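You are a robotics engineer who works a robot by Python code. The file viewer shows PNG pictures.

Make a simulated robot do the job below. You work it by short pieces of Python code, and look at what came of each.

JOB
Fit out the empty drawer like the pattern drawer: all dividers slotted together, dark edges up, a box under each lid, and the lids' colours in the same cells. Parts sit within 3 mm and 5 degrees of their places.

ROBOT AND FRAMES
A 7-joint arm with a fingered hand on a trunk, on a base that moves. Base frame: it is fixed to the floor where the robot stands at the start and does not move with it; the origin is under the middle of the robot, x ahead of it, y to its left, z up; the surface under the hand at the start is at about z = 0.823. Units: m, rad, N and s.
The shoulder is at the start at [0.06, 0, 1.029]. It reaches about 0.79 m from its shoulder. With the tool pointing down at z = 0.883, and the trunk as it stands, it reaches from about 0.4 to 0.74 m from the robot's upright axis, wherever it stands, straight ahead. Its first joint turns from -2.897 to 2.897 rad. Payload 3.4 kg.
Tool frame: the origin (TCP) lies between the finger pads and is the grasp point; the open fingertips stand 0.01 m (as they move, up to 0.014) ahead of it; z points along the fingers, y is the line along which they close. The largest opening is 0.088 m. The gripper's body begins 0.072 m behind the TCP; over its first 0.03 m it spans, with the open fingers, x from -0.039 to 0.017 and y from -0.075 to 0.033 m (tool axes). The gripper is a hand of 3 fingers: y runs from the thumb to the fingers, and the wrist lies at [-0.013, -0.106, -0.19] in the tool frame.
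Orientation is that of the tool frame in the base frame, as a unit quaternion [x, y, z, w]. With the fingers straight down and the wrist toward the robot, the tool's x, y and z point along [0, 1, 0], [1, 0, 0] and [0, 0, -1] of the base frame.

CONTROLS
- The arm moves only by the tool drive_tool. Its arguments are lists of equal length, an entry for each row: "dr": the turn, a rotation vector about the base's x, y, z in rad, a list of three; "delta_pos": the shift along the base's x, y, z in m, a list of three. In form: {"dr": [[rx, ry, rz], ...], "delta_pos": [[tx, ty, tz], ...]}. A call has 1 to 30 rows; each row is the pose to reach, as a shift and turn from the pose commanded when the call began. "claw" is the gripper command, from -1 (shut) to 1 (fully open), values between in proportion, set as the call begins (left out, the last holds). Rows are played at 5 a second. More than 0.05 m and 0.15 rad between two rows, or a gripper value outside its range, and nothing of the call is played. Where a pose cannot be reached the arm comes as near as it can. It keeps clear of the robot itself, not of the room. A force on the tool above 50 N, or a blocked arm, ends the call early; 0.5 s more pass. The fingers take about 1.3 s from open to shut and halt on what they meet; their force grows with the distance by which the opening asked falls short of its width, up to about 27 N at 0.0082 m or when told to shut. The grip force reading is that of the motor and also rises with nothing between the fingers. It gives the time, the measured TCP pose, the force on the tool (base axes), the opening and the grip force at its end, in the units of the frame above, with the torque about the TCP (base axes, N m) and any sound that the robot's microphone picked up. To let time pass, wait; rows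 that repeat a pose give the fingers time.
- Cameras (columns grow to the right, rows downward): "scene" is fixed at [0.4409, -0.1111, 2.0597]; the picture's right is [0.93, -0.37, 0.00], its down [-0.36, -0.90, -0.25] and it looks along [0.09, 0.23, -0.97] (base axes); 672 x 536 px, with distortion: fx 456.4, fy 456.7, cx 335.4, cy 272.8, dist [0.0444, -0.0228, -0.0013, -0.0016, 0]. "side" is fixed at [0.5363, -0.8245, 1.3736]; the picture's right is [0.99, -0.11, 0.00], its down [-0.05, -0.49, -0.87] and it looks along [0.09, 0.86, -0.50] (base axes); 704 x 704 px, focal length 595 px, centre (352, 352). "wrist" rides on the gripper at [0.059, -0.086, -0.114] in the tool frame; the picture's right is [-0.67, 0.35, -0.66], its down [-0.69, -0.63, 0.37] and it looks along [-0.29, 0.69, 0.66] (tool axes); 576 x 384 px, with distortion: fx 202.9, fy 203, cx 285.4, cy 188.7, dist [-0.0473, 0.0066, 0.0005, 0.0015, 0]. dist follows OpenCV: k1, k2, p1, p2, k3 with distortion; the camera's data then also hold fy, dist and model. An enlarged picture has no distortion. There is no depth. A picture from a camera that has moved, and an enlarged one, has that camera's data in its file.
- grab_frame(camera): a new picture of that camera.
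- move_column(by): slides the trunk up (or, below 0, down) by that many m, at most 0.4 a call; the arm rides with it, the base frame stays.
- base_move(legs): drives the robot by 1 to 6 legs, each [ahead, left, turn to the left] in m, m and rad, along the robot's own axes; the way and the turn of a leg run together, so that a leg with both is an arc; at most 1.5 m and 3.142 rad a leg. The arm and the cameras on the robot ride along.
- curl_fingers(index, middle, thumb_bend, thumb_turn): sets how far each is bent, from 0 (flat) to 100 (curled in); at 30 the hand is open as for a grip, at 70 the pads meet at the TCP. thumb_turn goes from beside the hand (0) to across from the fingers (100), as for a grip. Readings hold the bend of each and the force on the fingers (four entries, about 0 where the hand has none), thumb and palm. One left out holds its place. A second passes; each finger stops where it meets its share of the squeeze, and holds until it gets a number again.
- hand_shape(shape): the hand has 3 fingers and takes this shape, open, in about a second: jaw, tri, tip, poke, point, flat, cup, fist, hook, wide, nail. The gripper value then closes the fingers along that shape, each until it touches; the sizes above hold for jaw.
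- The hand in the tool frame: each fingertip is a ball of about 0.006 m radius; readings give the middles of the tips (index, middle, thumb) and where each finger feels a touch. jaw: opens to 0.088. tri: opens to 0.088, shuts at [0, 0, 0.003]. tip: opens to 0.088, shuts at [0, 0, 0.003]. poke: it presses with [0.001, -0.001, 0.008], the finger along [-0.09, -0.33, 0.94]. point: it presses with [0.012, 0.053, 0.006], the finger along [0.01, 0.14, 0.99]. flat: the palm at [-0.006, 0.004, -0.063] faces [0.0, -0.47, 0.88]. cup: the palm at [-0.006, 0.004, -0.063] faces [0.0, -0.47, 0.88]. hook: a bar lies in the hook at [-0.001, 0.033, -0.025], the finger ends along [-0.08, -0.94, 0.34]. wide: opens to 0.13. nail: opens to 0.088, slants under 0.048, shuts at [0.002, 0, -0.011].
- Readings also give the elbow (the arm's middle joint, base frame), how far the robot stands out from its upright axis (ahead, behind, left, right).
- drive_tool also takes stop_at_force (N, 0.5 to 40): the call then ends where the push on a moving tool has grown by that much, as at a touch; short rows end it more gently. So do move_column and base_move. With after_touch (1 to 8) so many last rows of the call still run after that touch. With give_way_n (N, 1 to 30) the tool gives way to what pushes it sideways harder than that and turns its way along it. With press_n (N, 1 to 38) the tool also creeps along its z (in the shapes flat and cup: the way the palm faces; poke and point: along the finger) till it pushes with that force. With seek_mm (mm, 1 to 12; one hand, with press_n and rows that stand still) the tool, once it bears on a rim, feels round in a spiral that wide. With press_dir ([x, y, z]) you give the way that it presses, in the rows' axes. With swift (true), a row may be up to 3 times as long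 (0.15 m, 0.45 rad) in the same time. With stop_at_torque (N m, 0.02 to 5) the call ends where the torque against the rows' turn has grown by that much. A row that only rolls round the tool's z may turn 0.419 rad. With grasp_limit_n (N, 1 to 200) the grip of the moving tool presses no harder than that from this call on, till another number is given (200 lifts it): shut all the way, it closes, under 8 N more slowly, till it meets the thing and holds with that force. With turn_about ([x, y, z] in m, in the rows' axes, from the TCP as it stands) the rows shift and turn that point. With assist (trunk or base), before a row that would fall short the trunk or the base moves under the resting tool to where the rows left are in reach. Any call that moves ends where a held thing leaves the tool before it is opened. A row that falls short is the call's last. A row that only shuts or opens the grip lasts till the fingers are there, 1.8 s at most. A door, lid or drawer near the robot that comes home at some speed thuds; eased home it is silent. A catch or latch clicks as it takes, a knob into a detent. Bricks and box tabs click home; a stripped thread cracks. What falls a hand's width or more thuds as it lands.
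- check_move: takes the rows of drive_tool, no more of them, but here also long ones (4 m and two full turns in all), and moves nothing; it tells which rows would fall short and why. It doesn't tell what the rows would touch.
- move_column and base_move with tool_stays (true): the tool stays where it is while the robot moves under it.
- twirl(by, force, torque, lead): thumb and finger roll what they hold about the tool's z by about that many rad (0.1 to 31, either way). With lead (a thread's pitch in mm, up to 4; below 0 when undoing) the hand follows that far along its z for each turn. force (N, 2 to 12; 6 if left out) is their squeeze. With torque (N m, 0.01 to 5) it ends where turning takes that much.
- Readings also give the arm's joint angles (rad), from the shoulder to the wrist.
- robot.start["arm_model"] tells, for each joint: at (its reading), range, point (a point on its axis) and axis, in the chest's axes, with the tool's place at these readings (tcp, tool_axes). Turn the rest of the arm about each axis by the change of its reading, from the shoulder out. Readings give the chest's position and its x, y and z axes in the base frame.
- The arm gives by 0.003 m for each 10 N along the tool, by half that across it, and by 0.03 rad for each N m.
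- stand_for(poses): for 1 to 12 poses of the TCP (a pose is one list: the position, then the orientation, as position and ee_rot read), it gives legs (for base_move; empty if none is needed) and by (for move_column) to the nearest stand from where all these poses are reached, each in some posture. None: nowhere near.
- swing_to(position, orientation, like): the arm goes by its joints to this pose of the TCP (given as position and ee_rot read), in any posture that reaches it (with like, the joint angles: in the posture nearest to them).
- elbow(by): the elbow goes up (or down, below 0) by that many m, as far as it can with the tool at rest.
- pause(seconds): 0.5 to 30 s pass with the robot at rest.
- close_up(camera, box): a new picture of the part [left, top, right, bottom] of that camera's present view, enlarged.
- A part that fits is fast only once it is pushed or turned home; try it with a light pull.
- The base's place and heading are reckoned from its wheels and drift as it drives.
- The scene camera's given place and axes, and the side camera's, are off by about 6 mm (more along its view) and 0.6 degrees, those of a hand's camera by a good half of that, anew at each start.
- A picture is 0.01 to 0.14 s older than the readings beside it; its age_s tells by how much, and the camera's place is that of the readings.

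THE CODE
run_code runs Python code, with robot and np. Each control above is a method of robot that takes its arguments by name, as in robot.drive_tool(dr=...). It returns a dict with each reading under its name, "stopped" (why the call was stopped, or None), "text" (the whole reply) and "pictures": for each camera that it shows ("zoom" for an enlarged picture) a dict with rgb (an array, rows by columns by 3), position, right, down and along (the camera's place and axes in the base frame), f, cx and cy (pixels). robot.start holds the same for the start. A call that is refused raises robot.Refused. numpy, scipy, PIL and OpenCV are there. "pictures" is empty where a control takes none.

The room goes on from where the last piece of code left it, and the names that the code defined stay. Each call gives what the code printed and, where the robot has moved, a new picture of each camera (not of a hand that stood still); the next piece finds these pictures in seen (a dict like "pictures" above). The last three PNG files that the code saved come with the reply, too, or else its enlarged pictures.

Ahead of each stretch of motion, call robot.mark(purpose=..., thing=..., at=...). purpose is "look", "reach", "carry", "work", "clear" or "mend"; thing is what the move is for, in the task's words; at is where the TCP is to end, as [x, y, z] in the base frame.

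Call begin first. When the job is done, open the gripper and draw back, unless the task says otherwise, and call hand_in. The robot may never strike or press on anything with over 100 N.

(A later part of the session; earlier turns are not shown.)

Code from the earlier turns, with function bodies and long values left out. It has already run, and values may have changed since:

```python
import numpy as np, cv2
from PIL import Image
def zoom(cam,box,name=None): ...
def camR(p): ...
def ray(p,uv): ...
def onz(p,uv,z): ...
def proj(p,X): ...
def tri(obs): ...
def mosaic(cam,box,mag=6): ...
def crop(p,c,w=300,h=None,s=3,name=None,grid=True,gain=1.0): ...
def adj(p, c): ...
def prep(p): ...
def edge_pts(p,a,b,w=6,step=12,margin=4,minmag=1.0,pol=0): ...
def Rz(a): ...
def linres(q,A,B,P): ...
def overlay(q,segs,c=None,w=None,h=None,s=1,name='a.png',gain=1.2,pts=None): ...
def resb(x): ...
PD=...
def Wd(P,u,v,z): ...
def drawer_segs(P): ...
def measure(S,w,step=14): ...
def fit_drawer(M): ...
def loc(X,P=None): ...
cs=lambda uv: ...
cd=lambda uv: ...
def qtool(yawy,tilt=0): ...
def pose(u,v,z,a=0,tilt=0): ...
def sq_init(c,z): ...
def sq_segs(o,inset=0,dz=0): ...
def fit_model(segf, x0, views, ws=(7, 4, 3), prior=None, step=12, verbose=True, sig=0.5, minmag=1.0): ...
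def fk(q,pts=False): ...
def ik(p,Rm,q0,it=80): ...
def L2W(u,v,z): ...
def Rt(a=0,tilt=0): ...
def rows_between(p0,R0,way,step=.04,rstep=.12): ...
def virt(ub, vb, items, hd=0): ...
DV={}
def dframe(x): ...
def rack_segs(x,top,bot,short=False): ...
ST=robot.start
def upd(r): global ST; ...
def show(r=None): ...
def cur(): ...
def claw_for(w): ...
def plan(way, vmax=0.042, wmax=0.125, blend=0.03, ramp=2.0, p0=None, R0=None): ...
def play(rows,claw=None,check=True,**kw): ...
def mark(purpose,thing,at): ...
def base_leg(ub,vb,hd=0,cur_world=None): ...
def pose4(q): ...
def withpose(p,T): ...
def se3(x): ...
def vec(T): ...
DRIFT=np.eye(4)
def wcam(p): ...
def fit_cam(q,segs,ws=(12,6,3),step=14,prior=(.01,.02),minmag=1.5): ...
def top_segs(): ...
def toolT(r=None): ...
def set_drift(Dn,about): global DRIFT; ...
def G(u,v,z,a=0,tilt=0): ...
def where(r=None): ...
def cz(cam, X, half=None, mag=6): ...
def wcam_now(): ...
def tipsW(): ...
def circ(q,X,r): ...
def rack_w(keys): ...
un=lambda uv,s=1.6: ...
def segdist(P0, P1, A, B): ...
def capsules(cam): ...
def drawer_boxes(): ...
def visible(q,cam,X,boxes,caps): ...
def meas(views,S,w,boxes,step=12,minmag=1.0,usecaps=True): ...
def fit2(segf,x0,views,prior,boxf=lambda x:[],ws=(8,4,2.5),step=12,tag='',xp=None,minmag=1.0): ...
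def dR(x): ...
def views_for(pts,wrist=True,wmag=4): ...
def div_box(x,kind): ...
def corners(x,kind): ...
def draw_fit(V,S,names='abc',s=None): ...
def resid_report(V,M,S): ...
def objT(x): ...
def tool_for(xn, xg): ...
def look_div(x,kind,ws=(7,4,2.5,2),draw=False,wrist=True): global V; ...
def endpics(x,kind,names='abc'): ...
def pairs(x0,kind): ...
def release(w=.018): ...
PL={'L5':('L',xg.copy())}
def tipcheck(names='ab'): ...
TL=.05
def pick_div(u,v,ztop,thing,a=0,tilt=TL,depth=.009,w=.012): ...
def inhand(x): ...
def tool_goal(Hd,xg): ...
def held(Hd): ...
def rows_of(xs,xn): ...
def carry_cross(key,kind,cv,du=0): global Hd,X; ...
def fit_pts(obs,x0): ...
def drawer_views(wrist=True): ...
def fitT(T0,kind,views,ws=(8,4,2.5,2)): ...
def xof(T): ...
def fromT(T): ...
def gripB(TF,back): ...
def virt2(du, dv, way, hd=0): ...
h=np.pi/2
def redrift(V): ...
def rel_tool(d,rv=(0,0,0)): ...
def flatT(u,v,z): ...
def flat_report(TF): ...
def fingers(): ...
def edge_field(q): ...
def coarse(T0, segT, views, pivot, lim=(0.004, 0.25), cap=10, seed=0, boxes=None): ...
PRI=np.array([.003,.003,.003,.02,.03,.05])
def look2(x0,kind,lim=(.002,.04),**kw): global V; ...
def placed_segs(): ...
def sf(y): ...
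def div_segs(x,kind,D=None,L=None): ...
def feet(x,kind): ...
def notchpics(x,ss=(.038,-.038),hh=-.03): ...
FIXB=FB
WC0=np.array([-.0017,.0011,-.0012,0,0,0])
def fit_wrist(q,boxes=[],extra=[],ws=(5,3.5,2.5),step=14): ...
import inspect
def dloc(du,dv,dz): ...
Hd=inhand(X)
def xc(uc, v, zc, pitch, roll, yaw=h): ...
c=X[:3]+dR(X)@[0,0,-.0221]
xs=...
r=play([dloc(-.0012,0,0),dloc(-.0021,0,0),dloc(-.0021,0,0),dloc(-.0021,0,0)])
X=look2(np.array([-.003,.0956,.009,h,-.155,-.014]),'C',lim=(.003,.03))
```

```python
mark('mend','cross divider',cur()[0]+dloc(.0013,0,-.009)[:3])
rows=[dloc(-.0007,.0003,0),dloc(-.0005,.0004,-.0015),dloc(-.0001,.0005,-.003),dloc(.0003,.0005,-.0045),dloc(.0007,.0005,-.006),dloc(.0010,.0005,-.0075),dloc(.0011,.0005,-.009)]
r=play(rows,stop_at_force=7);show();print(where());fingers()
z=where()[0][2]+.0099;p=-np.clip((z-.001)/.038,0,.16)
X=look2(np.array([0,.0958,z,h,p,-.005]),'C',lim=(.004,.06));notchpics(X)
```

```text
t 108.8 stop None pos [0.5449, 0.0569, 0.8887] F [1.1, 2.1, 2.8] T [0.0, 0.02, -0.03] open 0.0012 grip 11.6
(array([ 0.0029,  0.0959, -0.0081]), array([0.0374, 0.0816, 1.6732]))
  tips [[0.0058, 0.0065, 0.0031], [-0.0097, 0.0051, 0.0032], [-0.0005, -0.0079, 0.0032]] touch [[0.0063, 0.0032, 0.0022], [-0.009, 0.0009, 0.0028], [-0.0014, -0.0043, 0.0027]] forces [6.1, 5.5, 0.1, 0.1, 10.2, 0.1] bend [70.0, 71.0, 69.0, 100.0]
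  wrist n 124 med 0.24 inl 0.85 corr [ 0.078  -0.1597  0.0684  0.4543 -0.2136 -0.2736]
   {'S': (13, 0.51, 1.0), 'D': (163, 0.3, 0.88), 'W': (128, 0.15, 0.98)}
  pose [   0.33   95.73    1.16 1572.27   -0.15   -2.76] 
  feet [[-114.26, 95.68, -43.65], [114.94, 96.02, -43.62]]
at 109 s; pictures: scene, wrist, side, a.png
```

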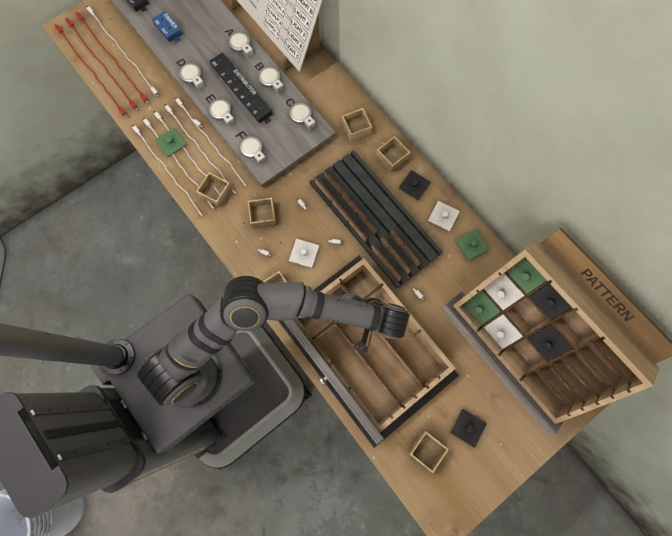

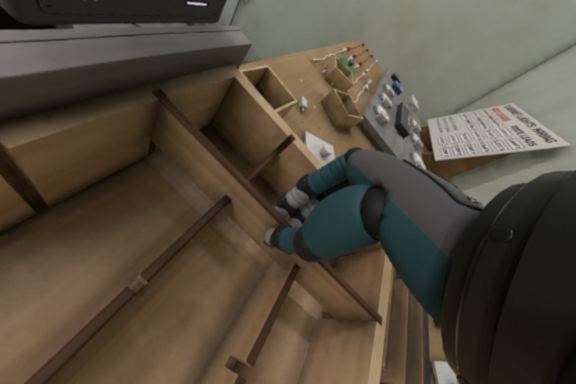

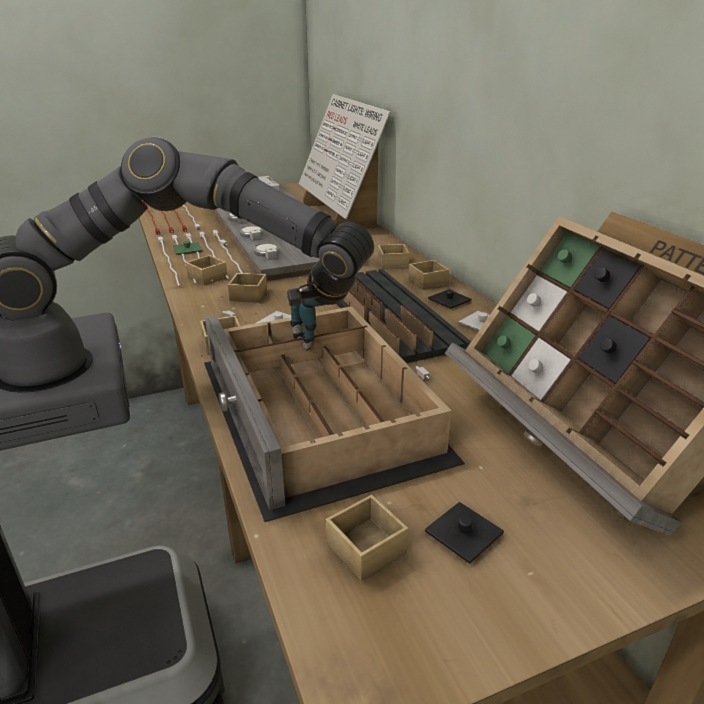

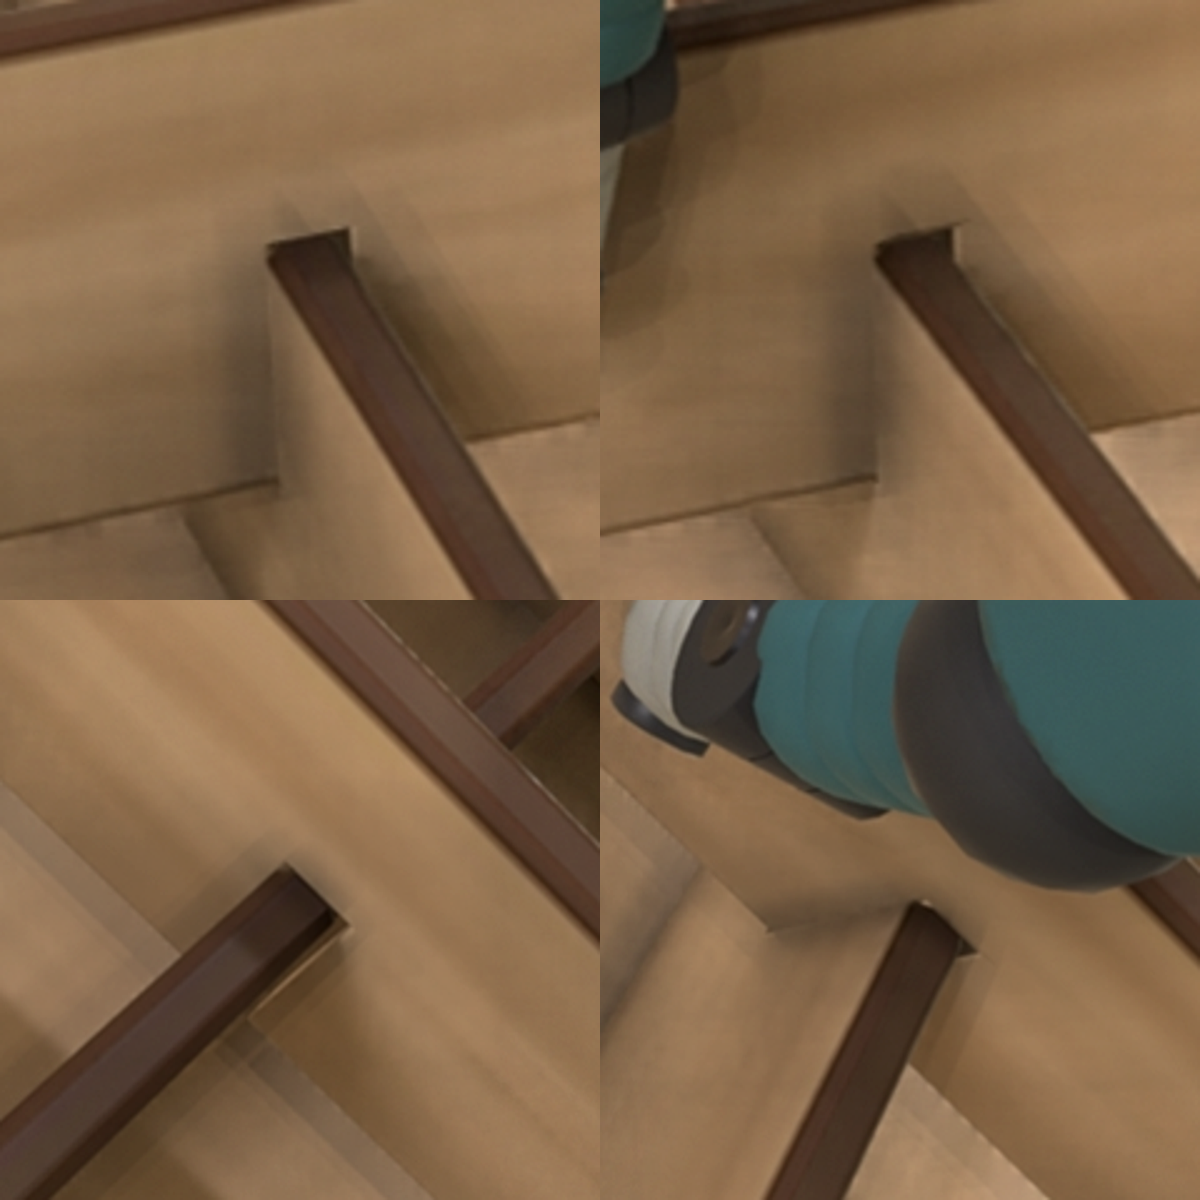

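```python
Hd=inhand(X)
mark('carry','cross divider',cur()[0]+dloc(-.0007,.001,-.023)[:3])
rows=[dloc(-.0003,.0005,.0003),dloc(-.0006,.0010,.0003),dloc(-.0008,.0012,0),dloc(-.0008,.0012,-.0015),dloc(-.0008,.0012,-.003),dloc(-.0008,.0012,-.005)]
r=play(rows,stop_at_force=4);show();print(where());fingers()
X=look2(held(Hd),'C',lim=(.003,.05));notchpics(X)
```

```text
t 110.4 stop None pos [0.5446, 0.0572, 0.8816] F [-1.1, 0.4, -0.5] T [0.02, 0.01, 0.02] open 0.0011 grip 10.9
(array([ 0.0026,  0.0963, -0.0152]), array([0.0392, 0.0829, 1.6732]))
  tips [[0.0055, 0.006, 0.0025], [-0.0097, 0.0051, 0.0032], [-0.0008, -0.008, 0.0033]] touch [[0.0068, 0.0025, 0.0034], [-0.0092, 0.001, 0.003], [-0.0012, -0.0037, 0.003]] forces [4.2, 5.8, 0.1, 0.0, 10.0, 0.0] bend [70.0, 71.0, 69.0, 100.0]
  wrist n 129 med 0.22 inl 0.93 corr [-0.502  -0.3958  0.2396  0.3264 -2.1459 -2.7285]
   {'S': (15, 0.32, 1.0), 'D': (153, 0.21, 0.88), 'W': (146, 0.14, 0.99)}
  pose [  -0.67   95.86   -5.13 1571.07  -39.77   -1.97] 
  feet [[-113.39, 95.92, -54.45], [115.63, 95.98, -45.33]]
at 110 s; pictures: scene, wrist, side, a.png
```

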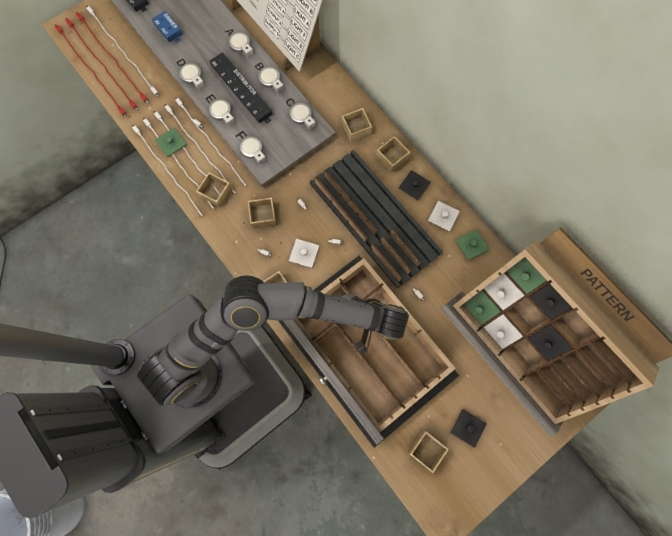

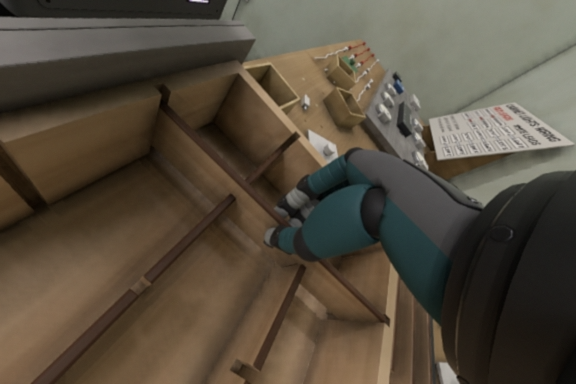

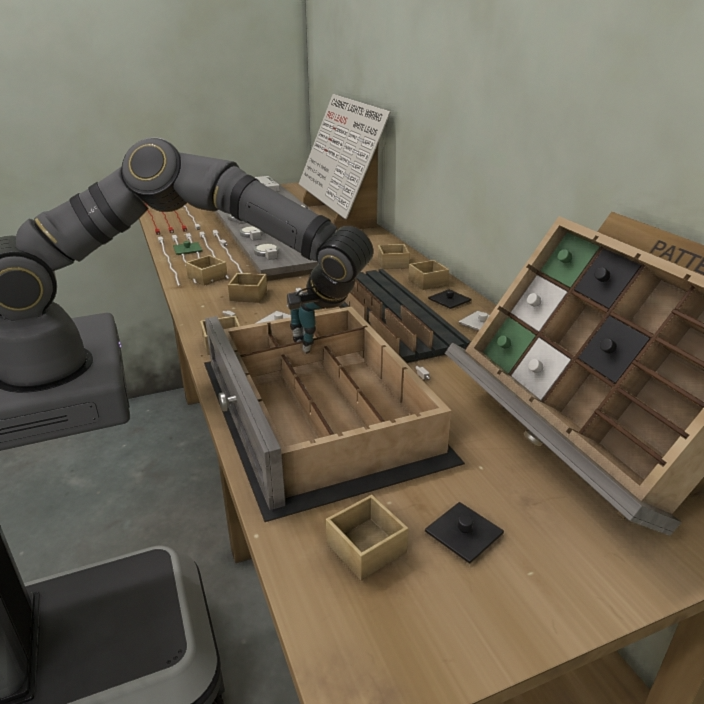

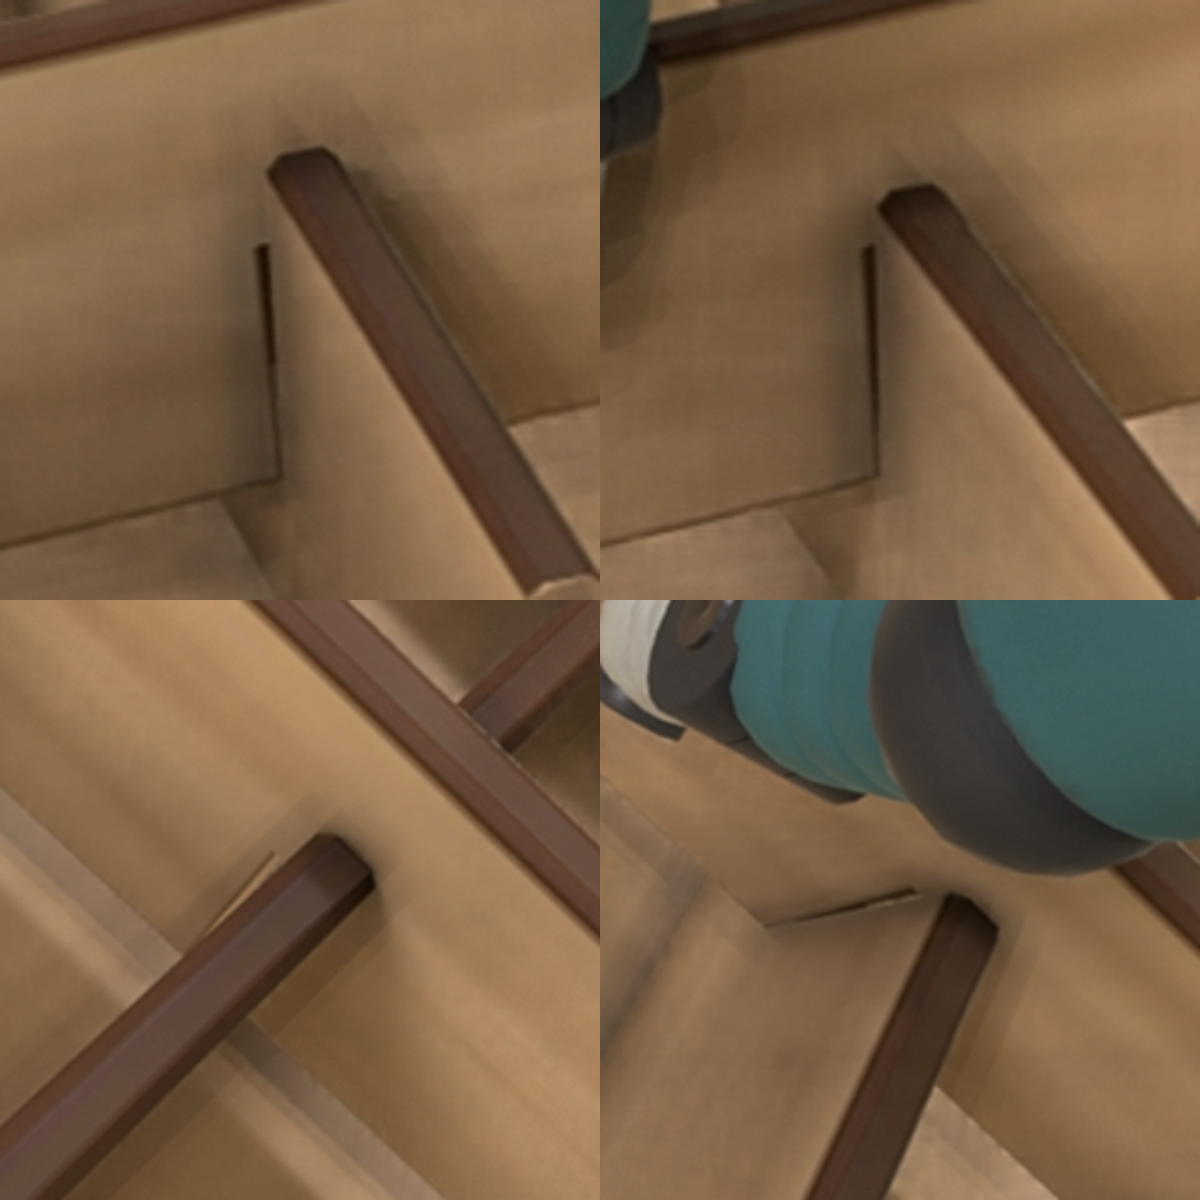

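```python
Hd=inhand(X)
xs=[[-.0004,.0960,-.007,h,-.02,-.002],[-.0002,.0961,-.011,h,-.008,-.002],[-.0001,.0961,-.015,h,-.005,-.002],[-.0001,.0961,-.019,h,-.005,-.002],[-.0001,.0961,-.0212,h,-.005,-.002],[-.0001,.0961,-.0222,h,-.005,-.002]]
r=play(rows_of(np.array(xs),X),stop_at_force=6);show();print(where());fingers()
X=look2(held(Hd),'C',lim=(.003,.05));notchpics(X,hh=-.015)
```

```text
t 111.9 stop None pos [0.5446, 0.0584, 0.8654] F [0.1, 0.2, 1.2] T [0.01, 0.01, 0.04] open 0.0033 grip 10.8
(array([ 0.003 ,  0.0974, -0.0314]), array([0.0604, 0.1074, 1.6747]))
  tips [[0.0034, 0.0058, 0.0027], [-0.0093, 0.0047, 0.0021], [0.0, -0.0076, 0.0019]] touch [[0.0051, 0.0026, 0.0025], [-0.0088, 0.0009, 0.0018], [0.0001, -0.0052, 0.0016]] forces [4.9, 6.0, 0.1, 0.0, 11.0, 0.0] bend [70.0, 71.0, 68.0, 100.0]
  wrist n 139 med 0.23 inl 0.88 corr [-0.3454 -0.0505 -0.1348  1.2171 -1.5297 -1.2498]
   {'S': (13, 0.8, 1.0), 'D': (119, 0.28, 0.84), 'W': (138, 0.22, 0.94)}
  pose [  -0.03   96.31  -21.08 1572.19    0.42   -2.48] 
  feet [[-114.65, 96.26, -65.83], [114.55, 96.58, -65.93]]
at 112 s; pictures: scene, wrist, side, a.png
```

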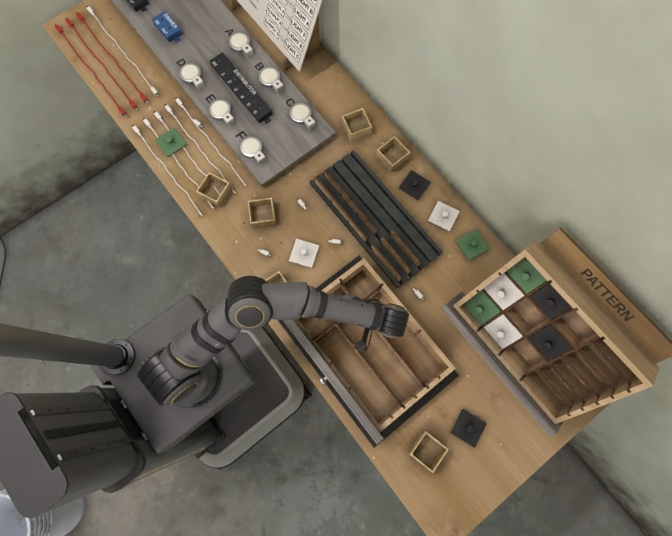

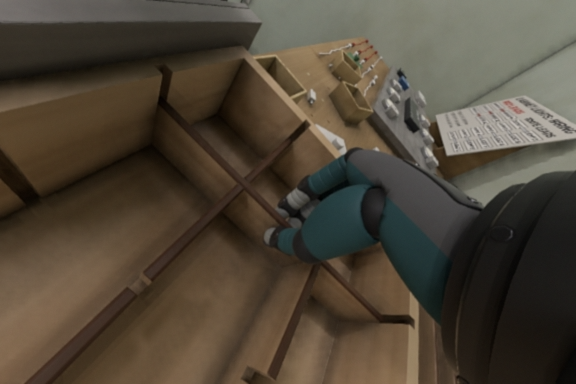

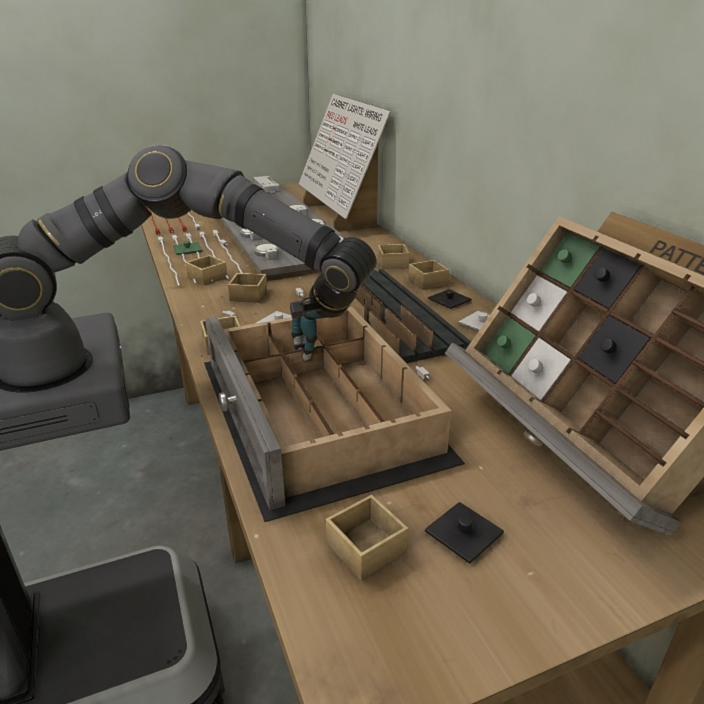

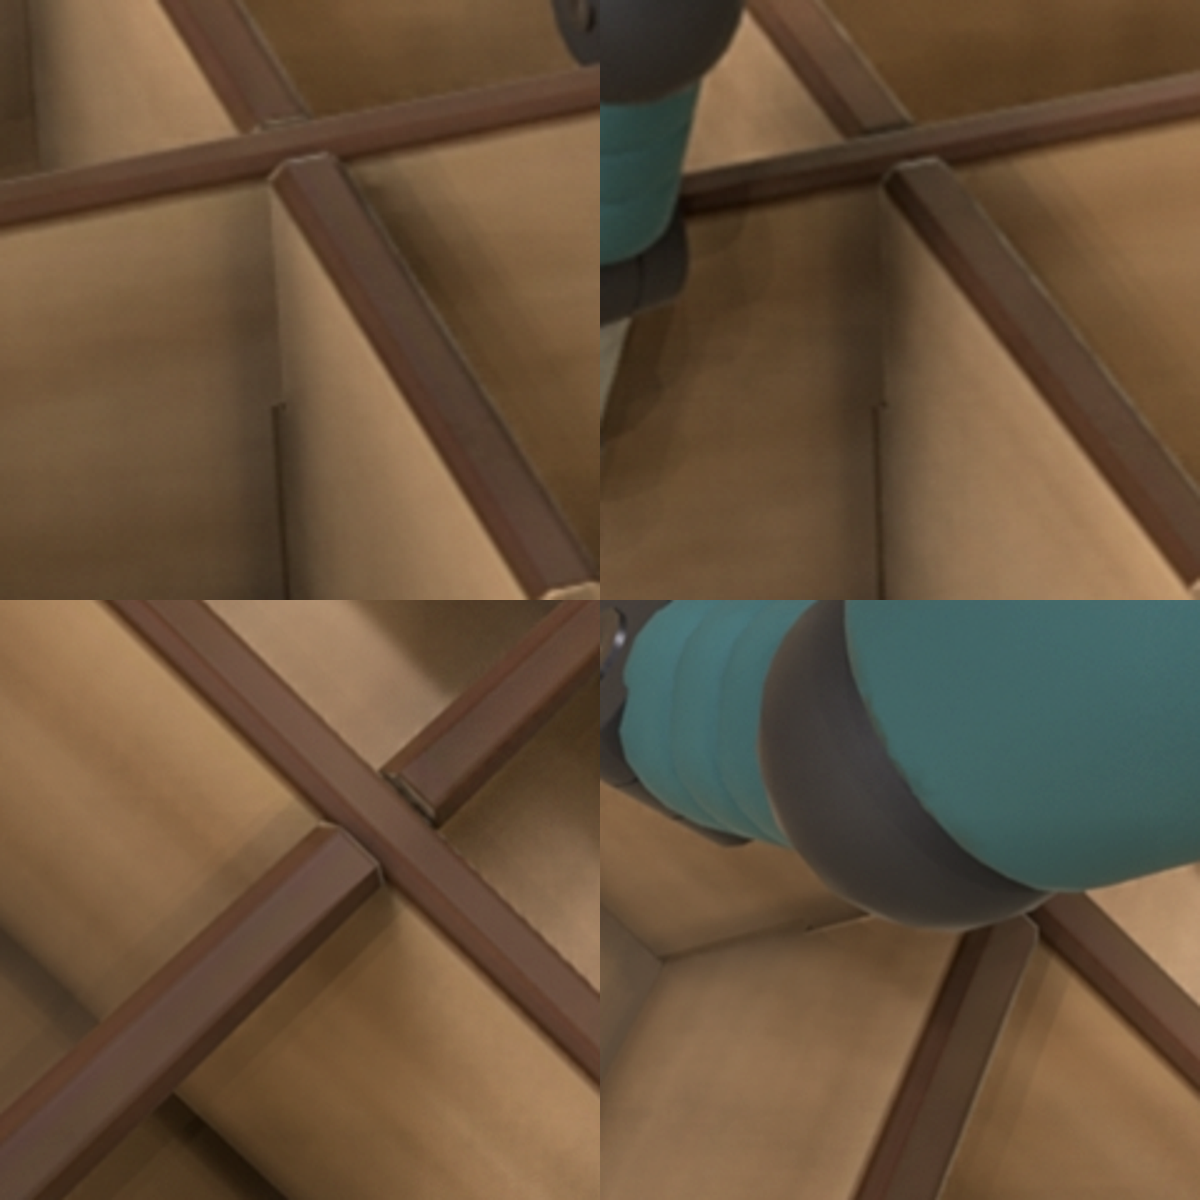

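```python
PL['C3']=('C',X.copy());FIXB+=div_box(X,'C')
u,v,z=where()[0];p0,R0=cur()
mark('clear','cross divider',G(u,v,.03)[0])
release(.014);show()
uu,vv,zt=DV['C2'][:3];vv-=.0125
mark('reach','notched cross divider',G(uu,vv,zt-.009)[0])
way=[(G(u,v,.022)[0],R0),G((u+uu)/2,(v+vv)/2,.05,.75,TL),G(uu,vv,zt+.03,0,TL),G(uu,vv,zt+.012,0,TL)]
rows=plan(way,blend=[.02,.08,.02],vmax=.04,wmax=.14,ramp=2.5);print(len(rows))
r=play(rows);show();print(where())
```

```text
t 113.4 stop None pos [0.5442, 0.0581, 0.8638] F [0.2, -0.3, -0.9] T [0.01, -0.02, 0.01] open 0.0119 grip 0.1
16
t 117.2 stop None pos [0.6753, 0.3379, 0.8811] F [0.1, 0.4, -0.1] T [0.02, 0.01, -0.01] open 0.0137 grip 0.0
(array([ 0.2066,  0.3293, -0.0157]), array([ 0.0024, -0.0532, -0.005 ]))
at 117 s; pictures: scene, wrist, side
```

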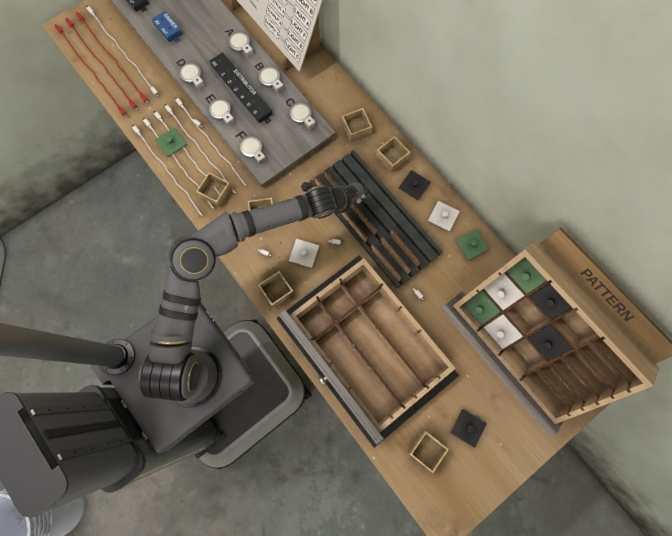

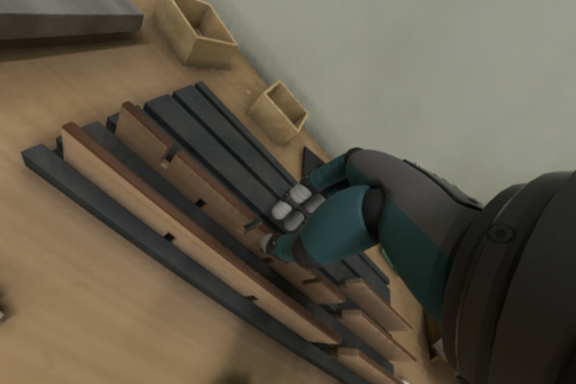

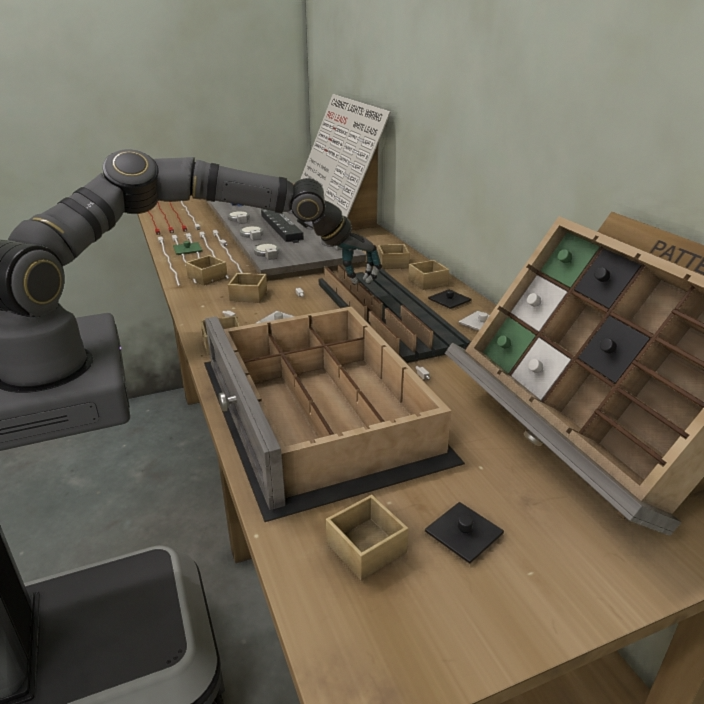

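```python
def relcheck(x,kind,name='a.png'):
    # the divider as the wrist camera sees it, against the place measured before
    q=wcam(mosaic('wrist',[60,90,400,380],mag=3));q=adj(q,WC0)
    T1=coarse(objT(x),lambda T:div_segs(xof(T),kind),{'W':q},L2W(*x[:3]),lim=(.005,.01),cap=6)
    y=fit2(lambda y:div_segs(y,kind),xof(T1),{'W':q},np.array([.003,.003,.003,.004,.004,.004]),ws=(4,2.5,2),xp=x)
    overlay(q,[(s[0],s[1]) for s in div_segs(y,kind)],s=1.1,name=name,gain=1.3)
    print('  seen - known mm',np.round((y-x)*1000,2));return y
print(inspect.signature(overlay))
xr=np.r_[DV['C2'][:4],0,0];y=relcheck(xr,'N')
V=views_for(np.array([L2W(a,b,0) for a in(-.12,.12) for b in(-.18,.18)]),wrist=False)
for k,(kind,x) in PL.items():
    FB=FIXB;FIXB=[b for kk,(kd,xx) in PL.items() if kk!=k for b in div_box(xx,kd)]
    x2=fit2(lambda y:div_segs(y,kind),x,V,PRI,ws=(3,2.5,2));FIXB=FB;print(k,np.round(x2*1000,2))
```

```text
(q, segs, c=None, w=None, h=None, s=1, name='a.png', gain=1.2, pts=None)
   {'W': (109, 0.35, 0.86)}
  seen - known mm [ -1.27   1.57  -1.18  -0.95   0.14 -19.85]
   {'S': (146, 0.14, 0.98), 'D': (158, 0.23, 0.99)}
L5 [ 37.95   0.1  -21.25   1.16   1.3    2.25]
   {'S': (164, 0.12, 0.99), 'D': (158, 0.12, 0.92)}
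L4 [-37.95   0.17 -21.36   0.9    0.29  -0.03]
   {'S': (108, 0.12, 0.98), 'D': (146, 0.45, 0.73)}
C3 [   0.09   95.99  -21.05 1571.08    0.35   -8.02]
at 117 s; pictures: a.png
```

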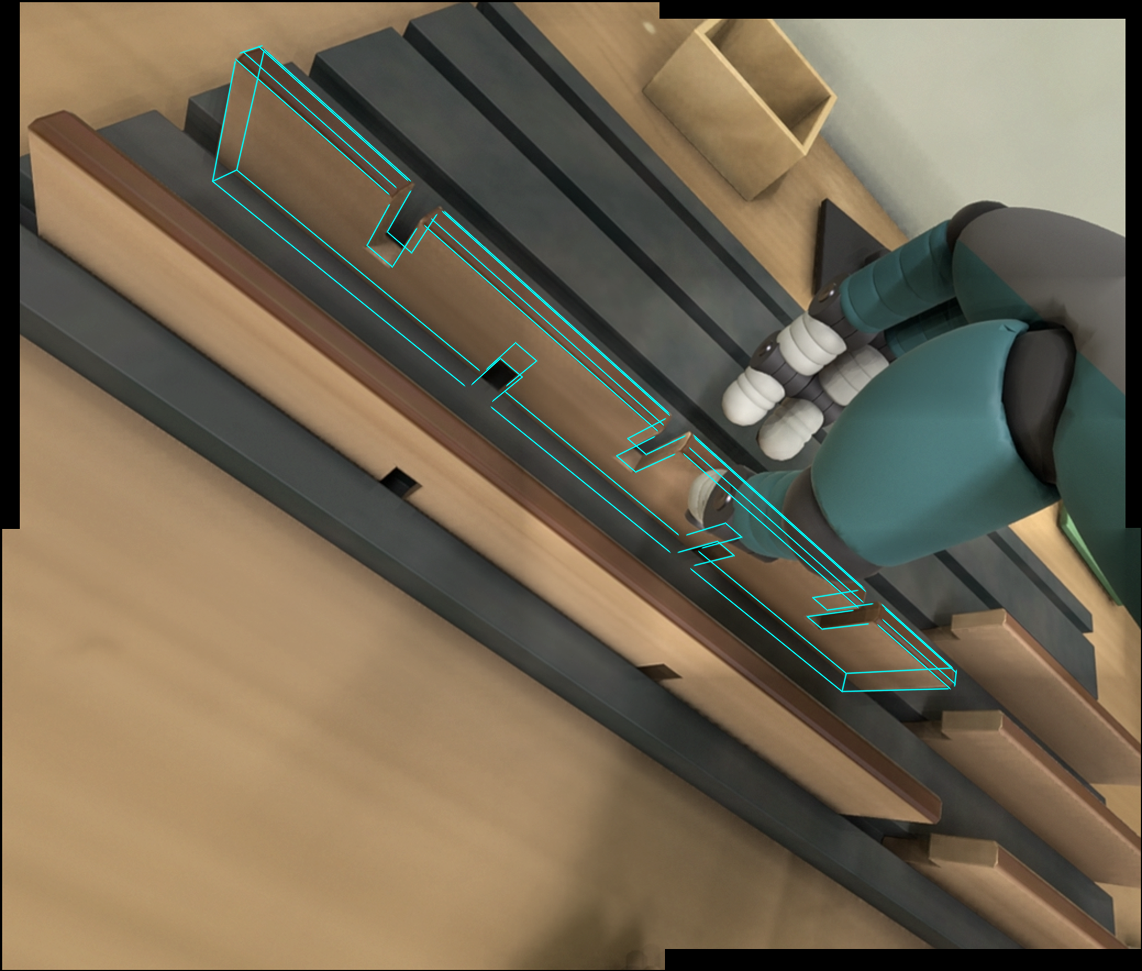

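```python
def grab(u,v,z,thing,a=0,tilt=TL,w=.012,lim=11,pre=None):
    mark('reach',thing,G(u,v,z)[0])
    way=([pre] if pre is not None else [])+[G(u,v,z,a,tilt)]
    r=play(plan(way,vmax=.010,blend=.004,ramp=1.5),claw=None if w is None else claw_for(w));show();print(where())
    r=play(np.zeros((3,6)),claw=-1,check=False,grasp_limit_n=lim);show();fingers()
grab(uu-.0012,vv+.0008,zt-.0098,'notched cross divider',w=None)
q=cz('wrist',(DRIFT@toolT())[:3,3],mag=3);Image.fromarray(q['rgb']).resize((1152,768)).save('a.png')
```

```text
t 118.3 stop None pos [0.6716, 0.3367, 0.8602] F [0.5, -0.5, -0.5] T [-0.01, 0.03, 0.0] open 0.0137 grip 0.0
(array([ 0.2027,  0.3291, -0.0366]), array([ 0.006 , -0.048 ,  0.0051]))
t 119.7 stop None pos [0.672, 0.3364, 0.86] F [-0.7, 0.2, 0.1] T [0.0, 0.0, -0.01] open 0.0031 grip 11.1
  tips [[0.0055, 0.0067, 0.0031], [-0.0082, 0.0077, 0.0033], [0.0003, -0.006, 0.0024]] touch [[0.0062, 0.0036, 0.003], [-0.0085, 0.0042, 0.0036], [-0.0006, -0.0025, 0.0014]] forces [6.0, 4.4, 0.0, 0.0, 10.0, 0.0] bend [69.0, 69.0, 69.0, 100.0]
at 120 s; pictures: scene, wrist, side, a.png
```

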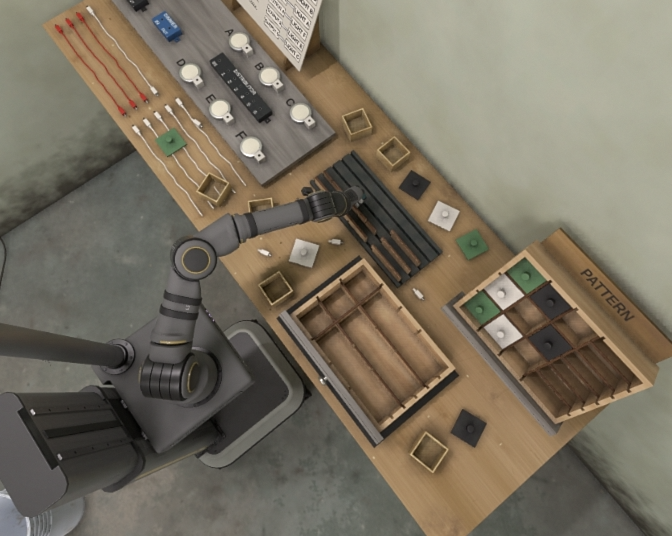

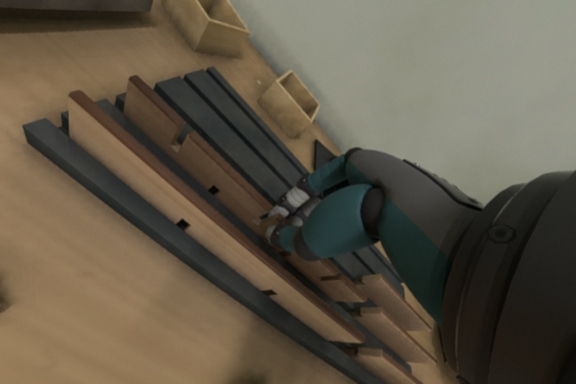

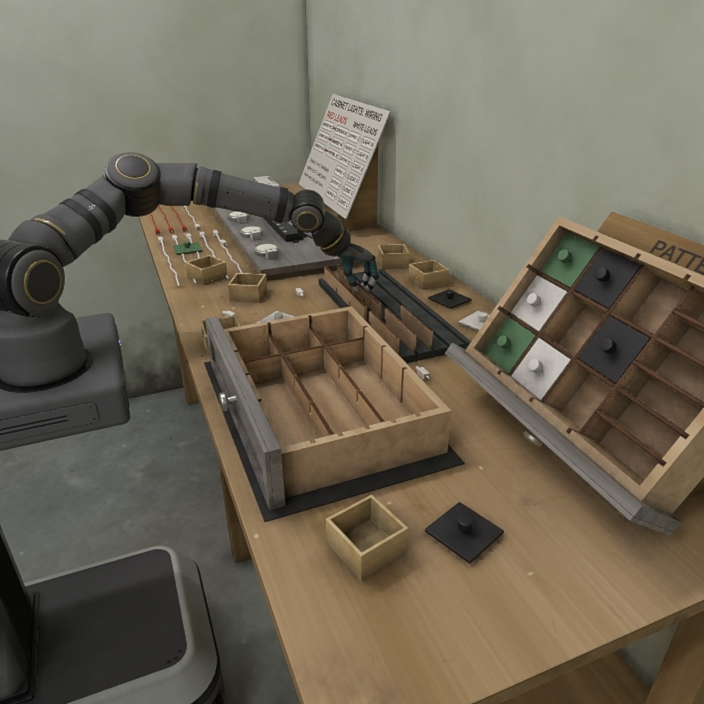

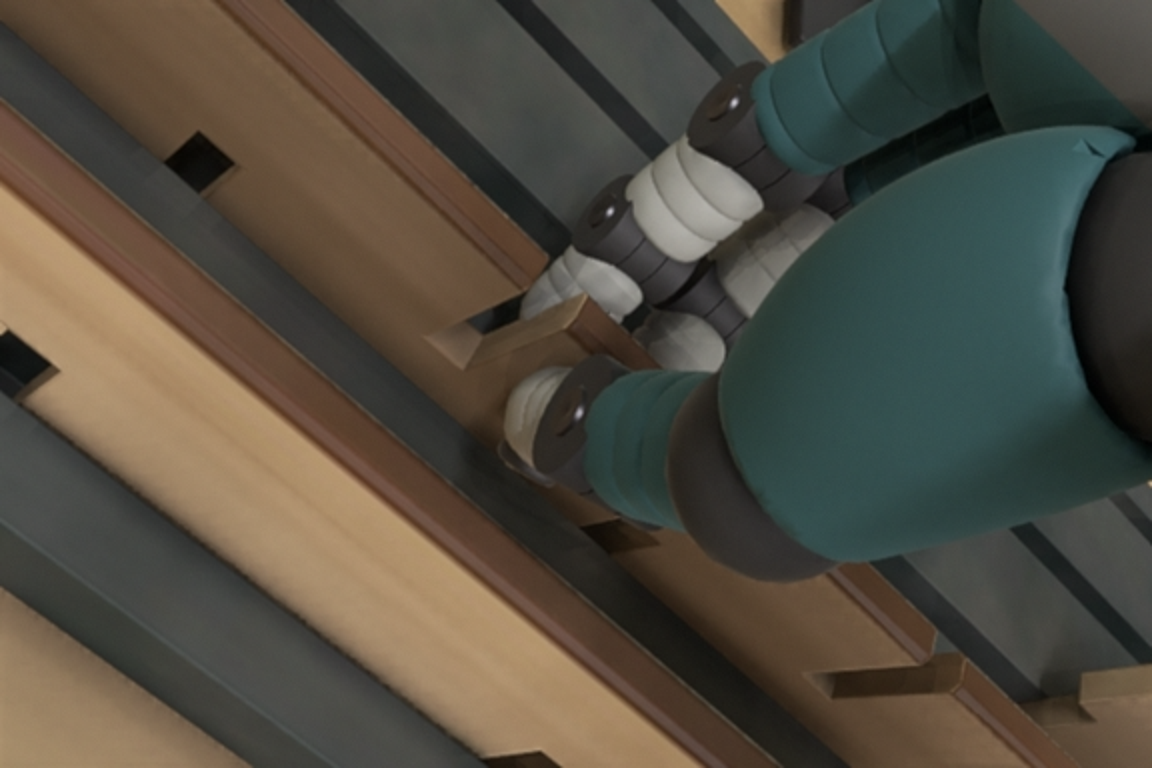

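```python
def carry_cross(xr,kind,cv,thing):
    global Hd,X
    Hd=inhand(xr);assert ST['grasp_force']>8
    u,v,z=where()[0];p0,R0=cur()
    xg=np.array([0.001,cv,.0445+.009,-np.pi/2,0,0]);pg,Rg=tool_goal(Hd,xg)
    mark('carry',thing,pg-[0,0,.075])
    off=Rz(PD['yaw'])@[.012,.006,.022]
    rows=plan([(p0+[0,0,.085],R0),G(.6*u,(v+cv)/2,.072,-.8,TL),(pg+off,Rg),(pg,Rg)],blend=[.035,.08,.015],vmax=.035,wmax=.12,ramp=3);print(len(rows))
    r=play(rows);show();print(where());fingers()
y=relcheck(np.r_[DV['C2'][:4],0,0],'N');y[5]=0
carry_cross(y,'N',-.05607,'notched cross divider')
X=look2(held(Hd),'N',lim=(.004,.15));draw_fit(V,fit2.S)
```

```text
{'W': (151, 0.08, 0.97)}
  seen - known mm [ -3.69   2.49  -1.57  -1.82   0.52 -16.46]
19
Traceback (most recent call last):
  File "code83", line 11, in <module>
    carry_cross(y,'N',-.05607,'notched cross divider')
    ~~~~~~~~~~~^^^^^^^^^^^^^^^^^^^^^^^^^^^^^^^^^^^^^^^
  File "code83", line 9, in carry_cross
    r=play(rows);show();print(where());fingers()
  File "code16", line 30, in play
    if not t.startswith('every row'): raise RuntimeError(t)
                                      ^^^^^^^^^^^^^^^^^^^^^
RuntimeError: would fall short: row 8, 9, 10, 11, 12, 13, 14, 15, 16, 17, 18, 19 (row 8: joint 7 at its end (1 is at the shoulder); short by 0.017 m and 0.07 rad; another posture of the arm reaches the last pose; with assist the robot looks for a place from which the rows are in reach)
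fingertips at the last pose, as now bent (base frame): [[0.579, -0.1, 0.94], [0.565, -0.105, 0.94], [0.57, -0.089, 0.941]]
at 120 s; pictures: scene, wrist, side, a.png
```

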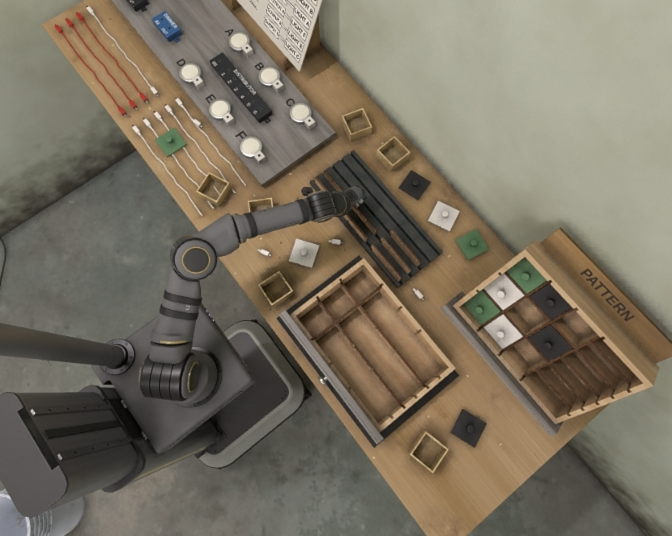

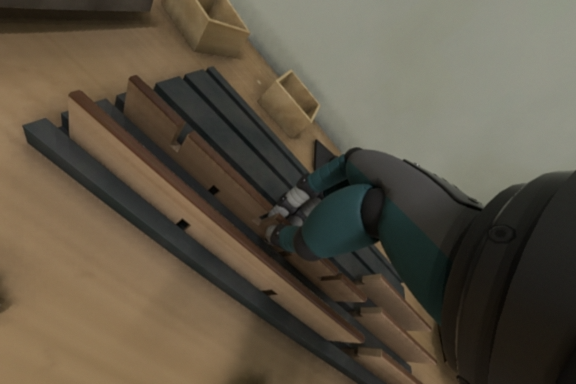

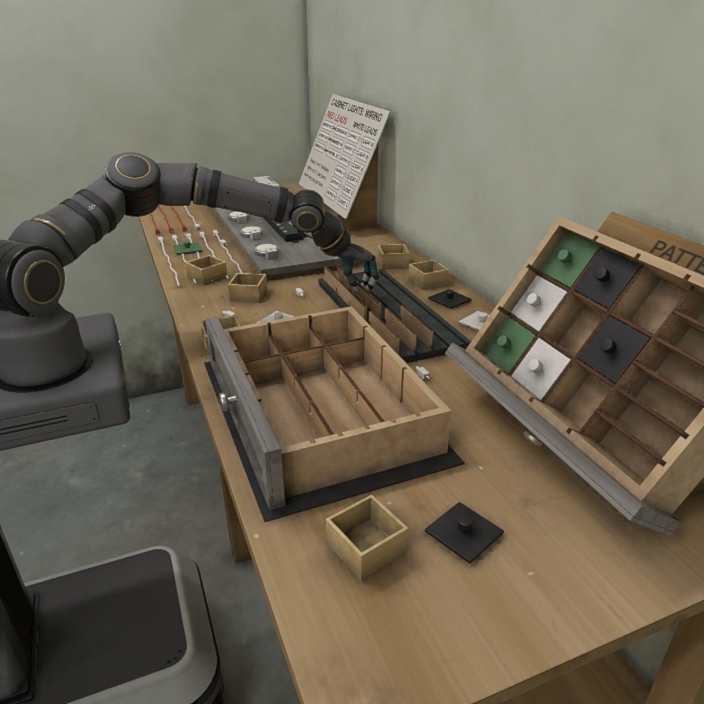

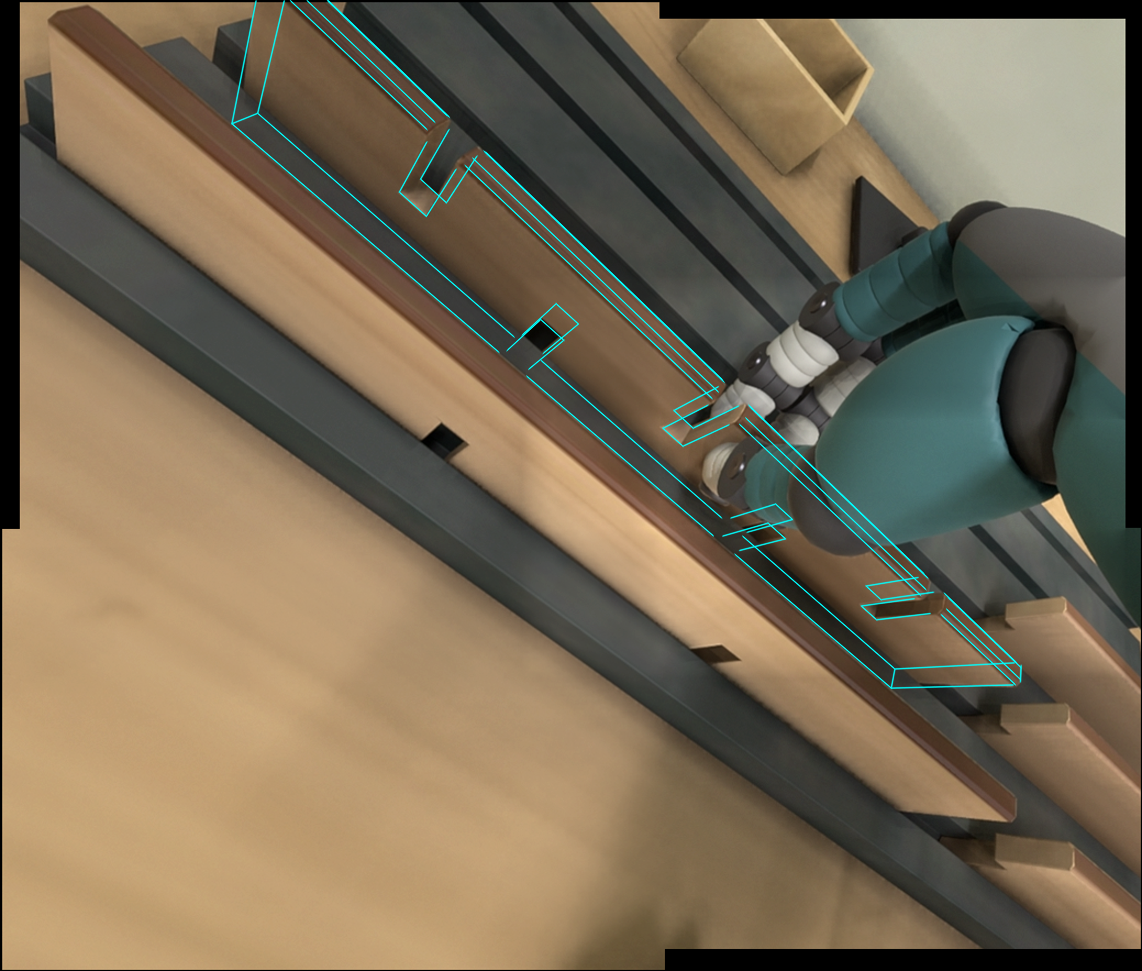

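```python
print(ST['joint angles'],ST.get('elbow'),[ (j['range']) for j in robot.start['arm_model']['joints']] if 'joints' in robot.start['arm_model'] else robot.start['arm_model'])
print(ST['text'][-420:])
u,v,z=where()[0];p0,R0=cur();cv=-.05607
def chk(rows):
    rows=np.array(rows);return robot.check_move(dr=rows[:,3:].tolist(),delta_pos=rows[:,:3].tolist())['text'].split('fingertips at')[0]
for sg in(1,-1):
    xg=np.array([0.001,cv,.0535,sg*np.pi/2,0,0]);pg,Rg=tool_goal(Hd,xg);off=Rz(PD['yaw'])@[.012,.006,.022]
    rows=plan([(p0+[0,0,.085],R0),G(.6*u,(v+cv)/2,.072,sg*.8,TL),(pg+off,Rg),(pg,Rg),(pg-[0,0,.076],Rg)],blend=[.035,.08,.015,.001],vmax=.035,wmax=.12,ramp=3)
    print(sg,chk(rows))
```

```text
[-0.798, 1.187, -1.105, 1.232, -1.812, -0.644, 2.697] [0.2612, 0.2578, 1.1134] {'at': [0.22969, 0.03368, -0.19757, 1.6619, 0.33824, 0.87336, -0.56688], 'range': [[-2.86234, 2.86234], [-1.46608, 2.05949], [-2.56563, 2.56563], [0.03491, 2.56563], [-2.86234, 2.86234], [-2.00713, 2.00713], [-3.00197, 3.00197]], 'point': [[0.0604, -0.0003, -0.1532], [0.0604, -0.0004, 0.0003], [0.063, -0.001, 0.0784], [0.1002, -0.0166, 0.2594], [0.1939, -0.0591, 0.281], [0.3846, -0.1461, 0.2548], [0.4267, -0.1461, 0.1989]], 'axis': [[-0.0004, 0.0003, -1.0], [0.2276, 0.9737, 0.0002], [0.0331, -0.008, 0.9994], [0.4142, 0.9102, -0.0064], [0.9028, -0.4117, -0.1243], [0.4291, 0.8434, 0.3232], [0.6015, 0.0002, -0.7989]], 'slides': [False, False, False, False, False, False, False], 'tcp': [0.4904, -0.1333, 0.065], 'tool_axes': [[0.0001, 1.0, 0.0003], [1.0, -0.0001, -0.0004], [-0.0004, 0.0003, -1.0]]}
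joint angles: [-0.798, 1.187, -1.105, 1.232, -1.812, -0.644, 2.697]
elbow: [0.2612, 0.2578, 1.1134]
joints allow a turn about the tool's z of: [0.175, -1.047]
trunk travel left (down, up): [-0.502, 0.088]
robot x, y, heading: [0.0585, 0.0343, 0.28]
stands out: [0.711, 0.262, 0.273, 0.277]
chest position: [0.0604, 0.0367, 1.028]
chest axes: [[0.9601, 0.2798, -0.0002], [-0.2798, 0.9601, -0.0009], [-0.0001, 0.001, 1.0]]
1 would fall short: row 16, 17, 18, 19, 20, 21 (row 16: joint 6 at its end (1 is at the shoulder); short by 0.019 m and 0.07 rad; no clear posture reaches the last pose from here; it does with the base 0.1 m ahead and 0.0 to the left; it does with the tool turned by [-0.122, -0.227, -0.017] rad about the base axes; with assist the robot looks for a place from which the rows are in reach)

-1 would fall short: row 8, 9, 10, 11, 12, 13, 14, 15, 16, 17, 18, 19, 20, 21 (row 8: joint 7 at its end (1 is at the shoulder); short by 0.009 m and 0.052 rad; another posture of the arm reaches the last pose; with assist the robot looks for a place from which the rows are in reach)

at 120 s; pictures: scene, wrist, side
```

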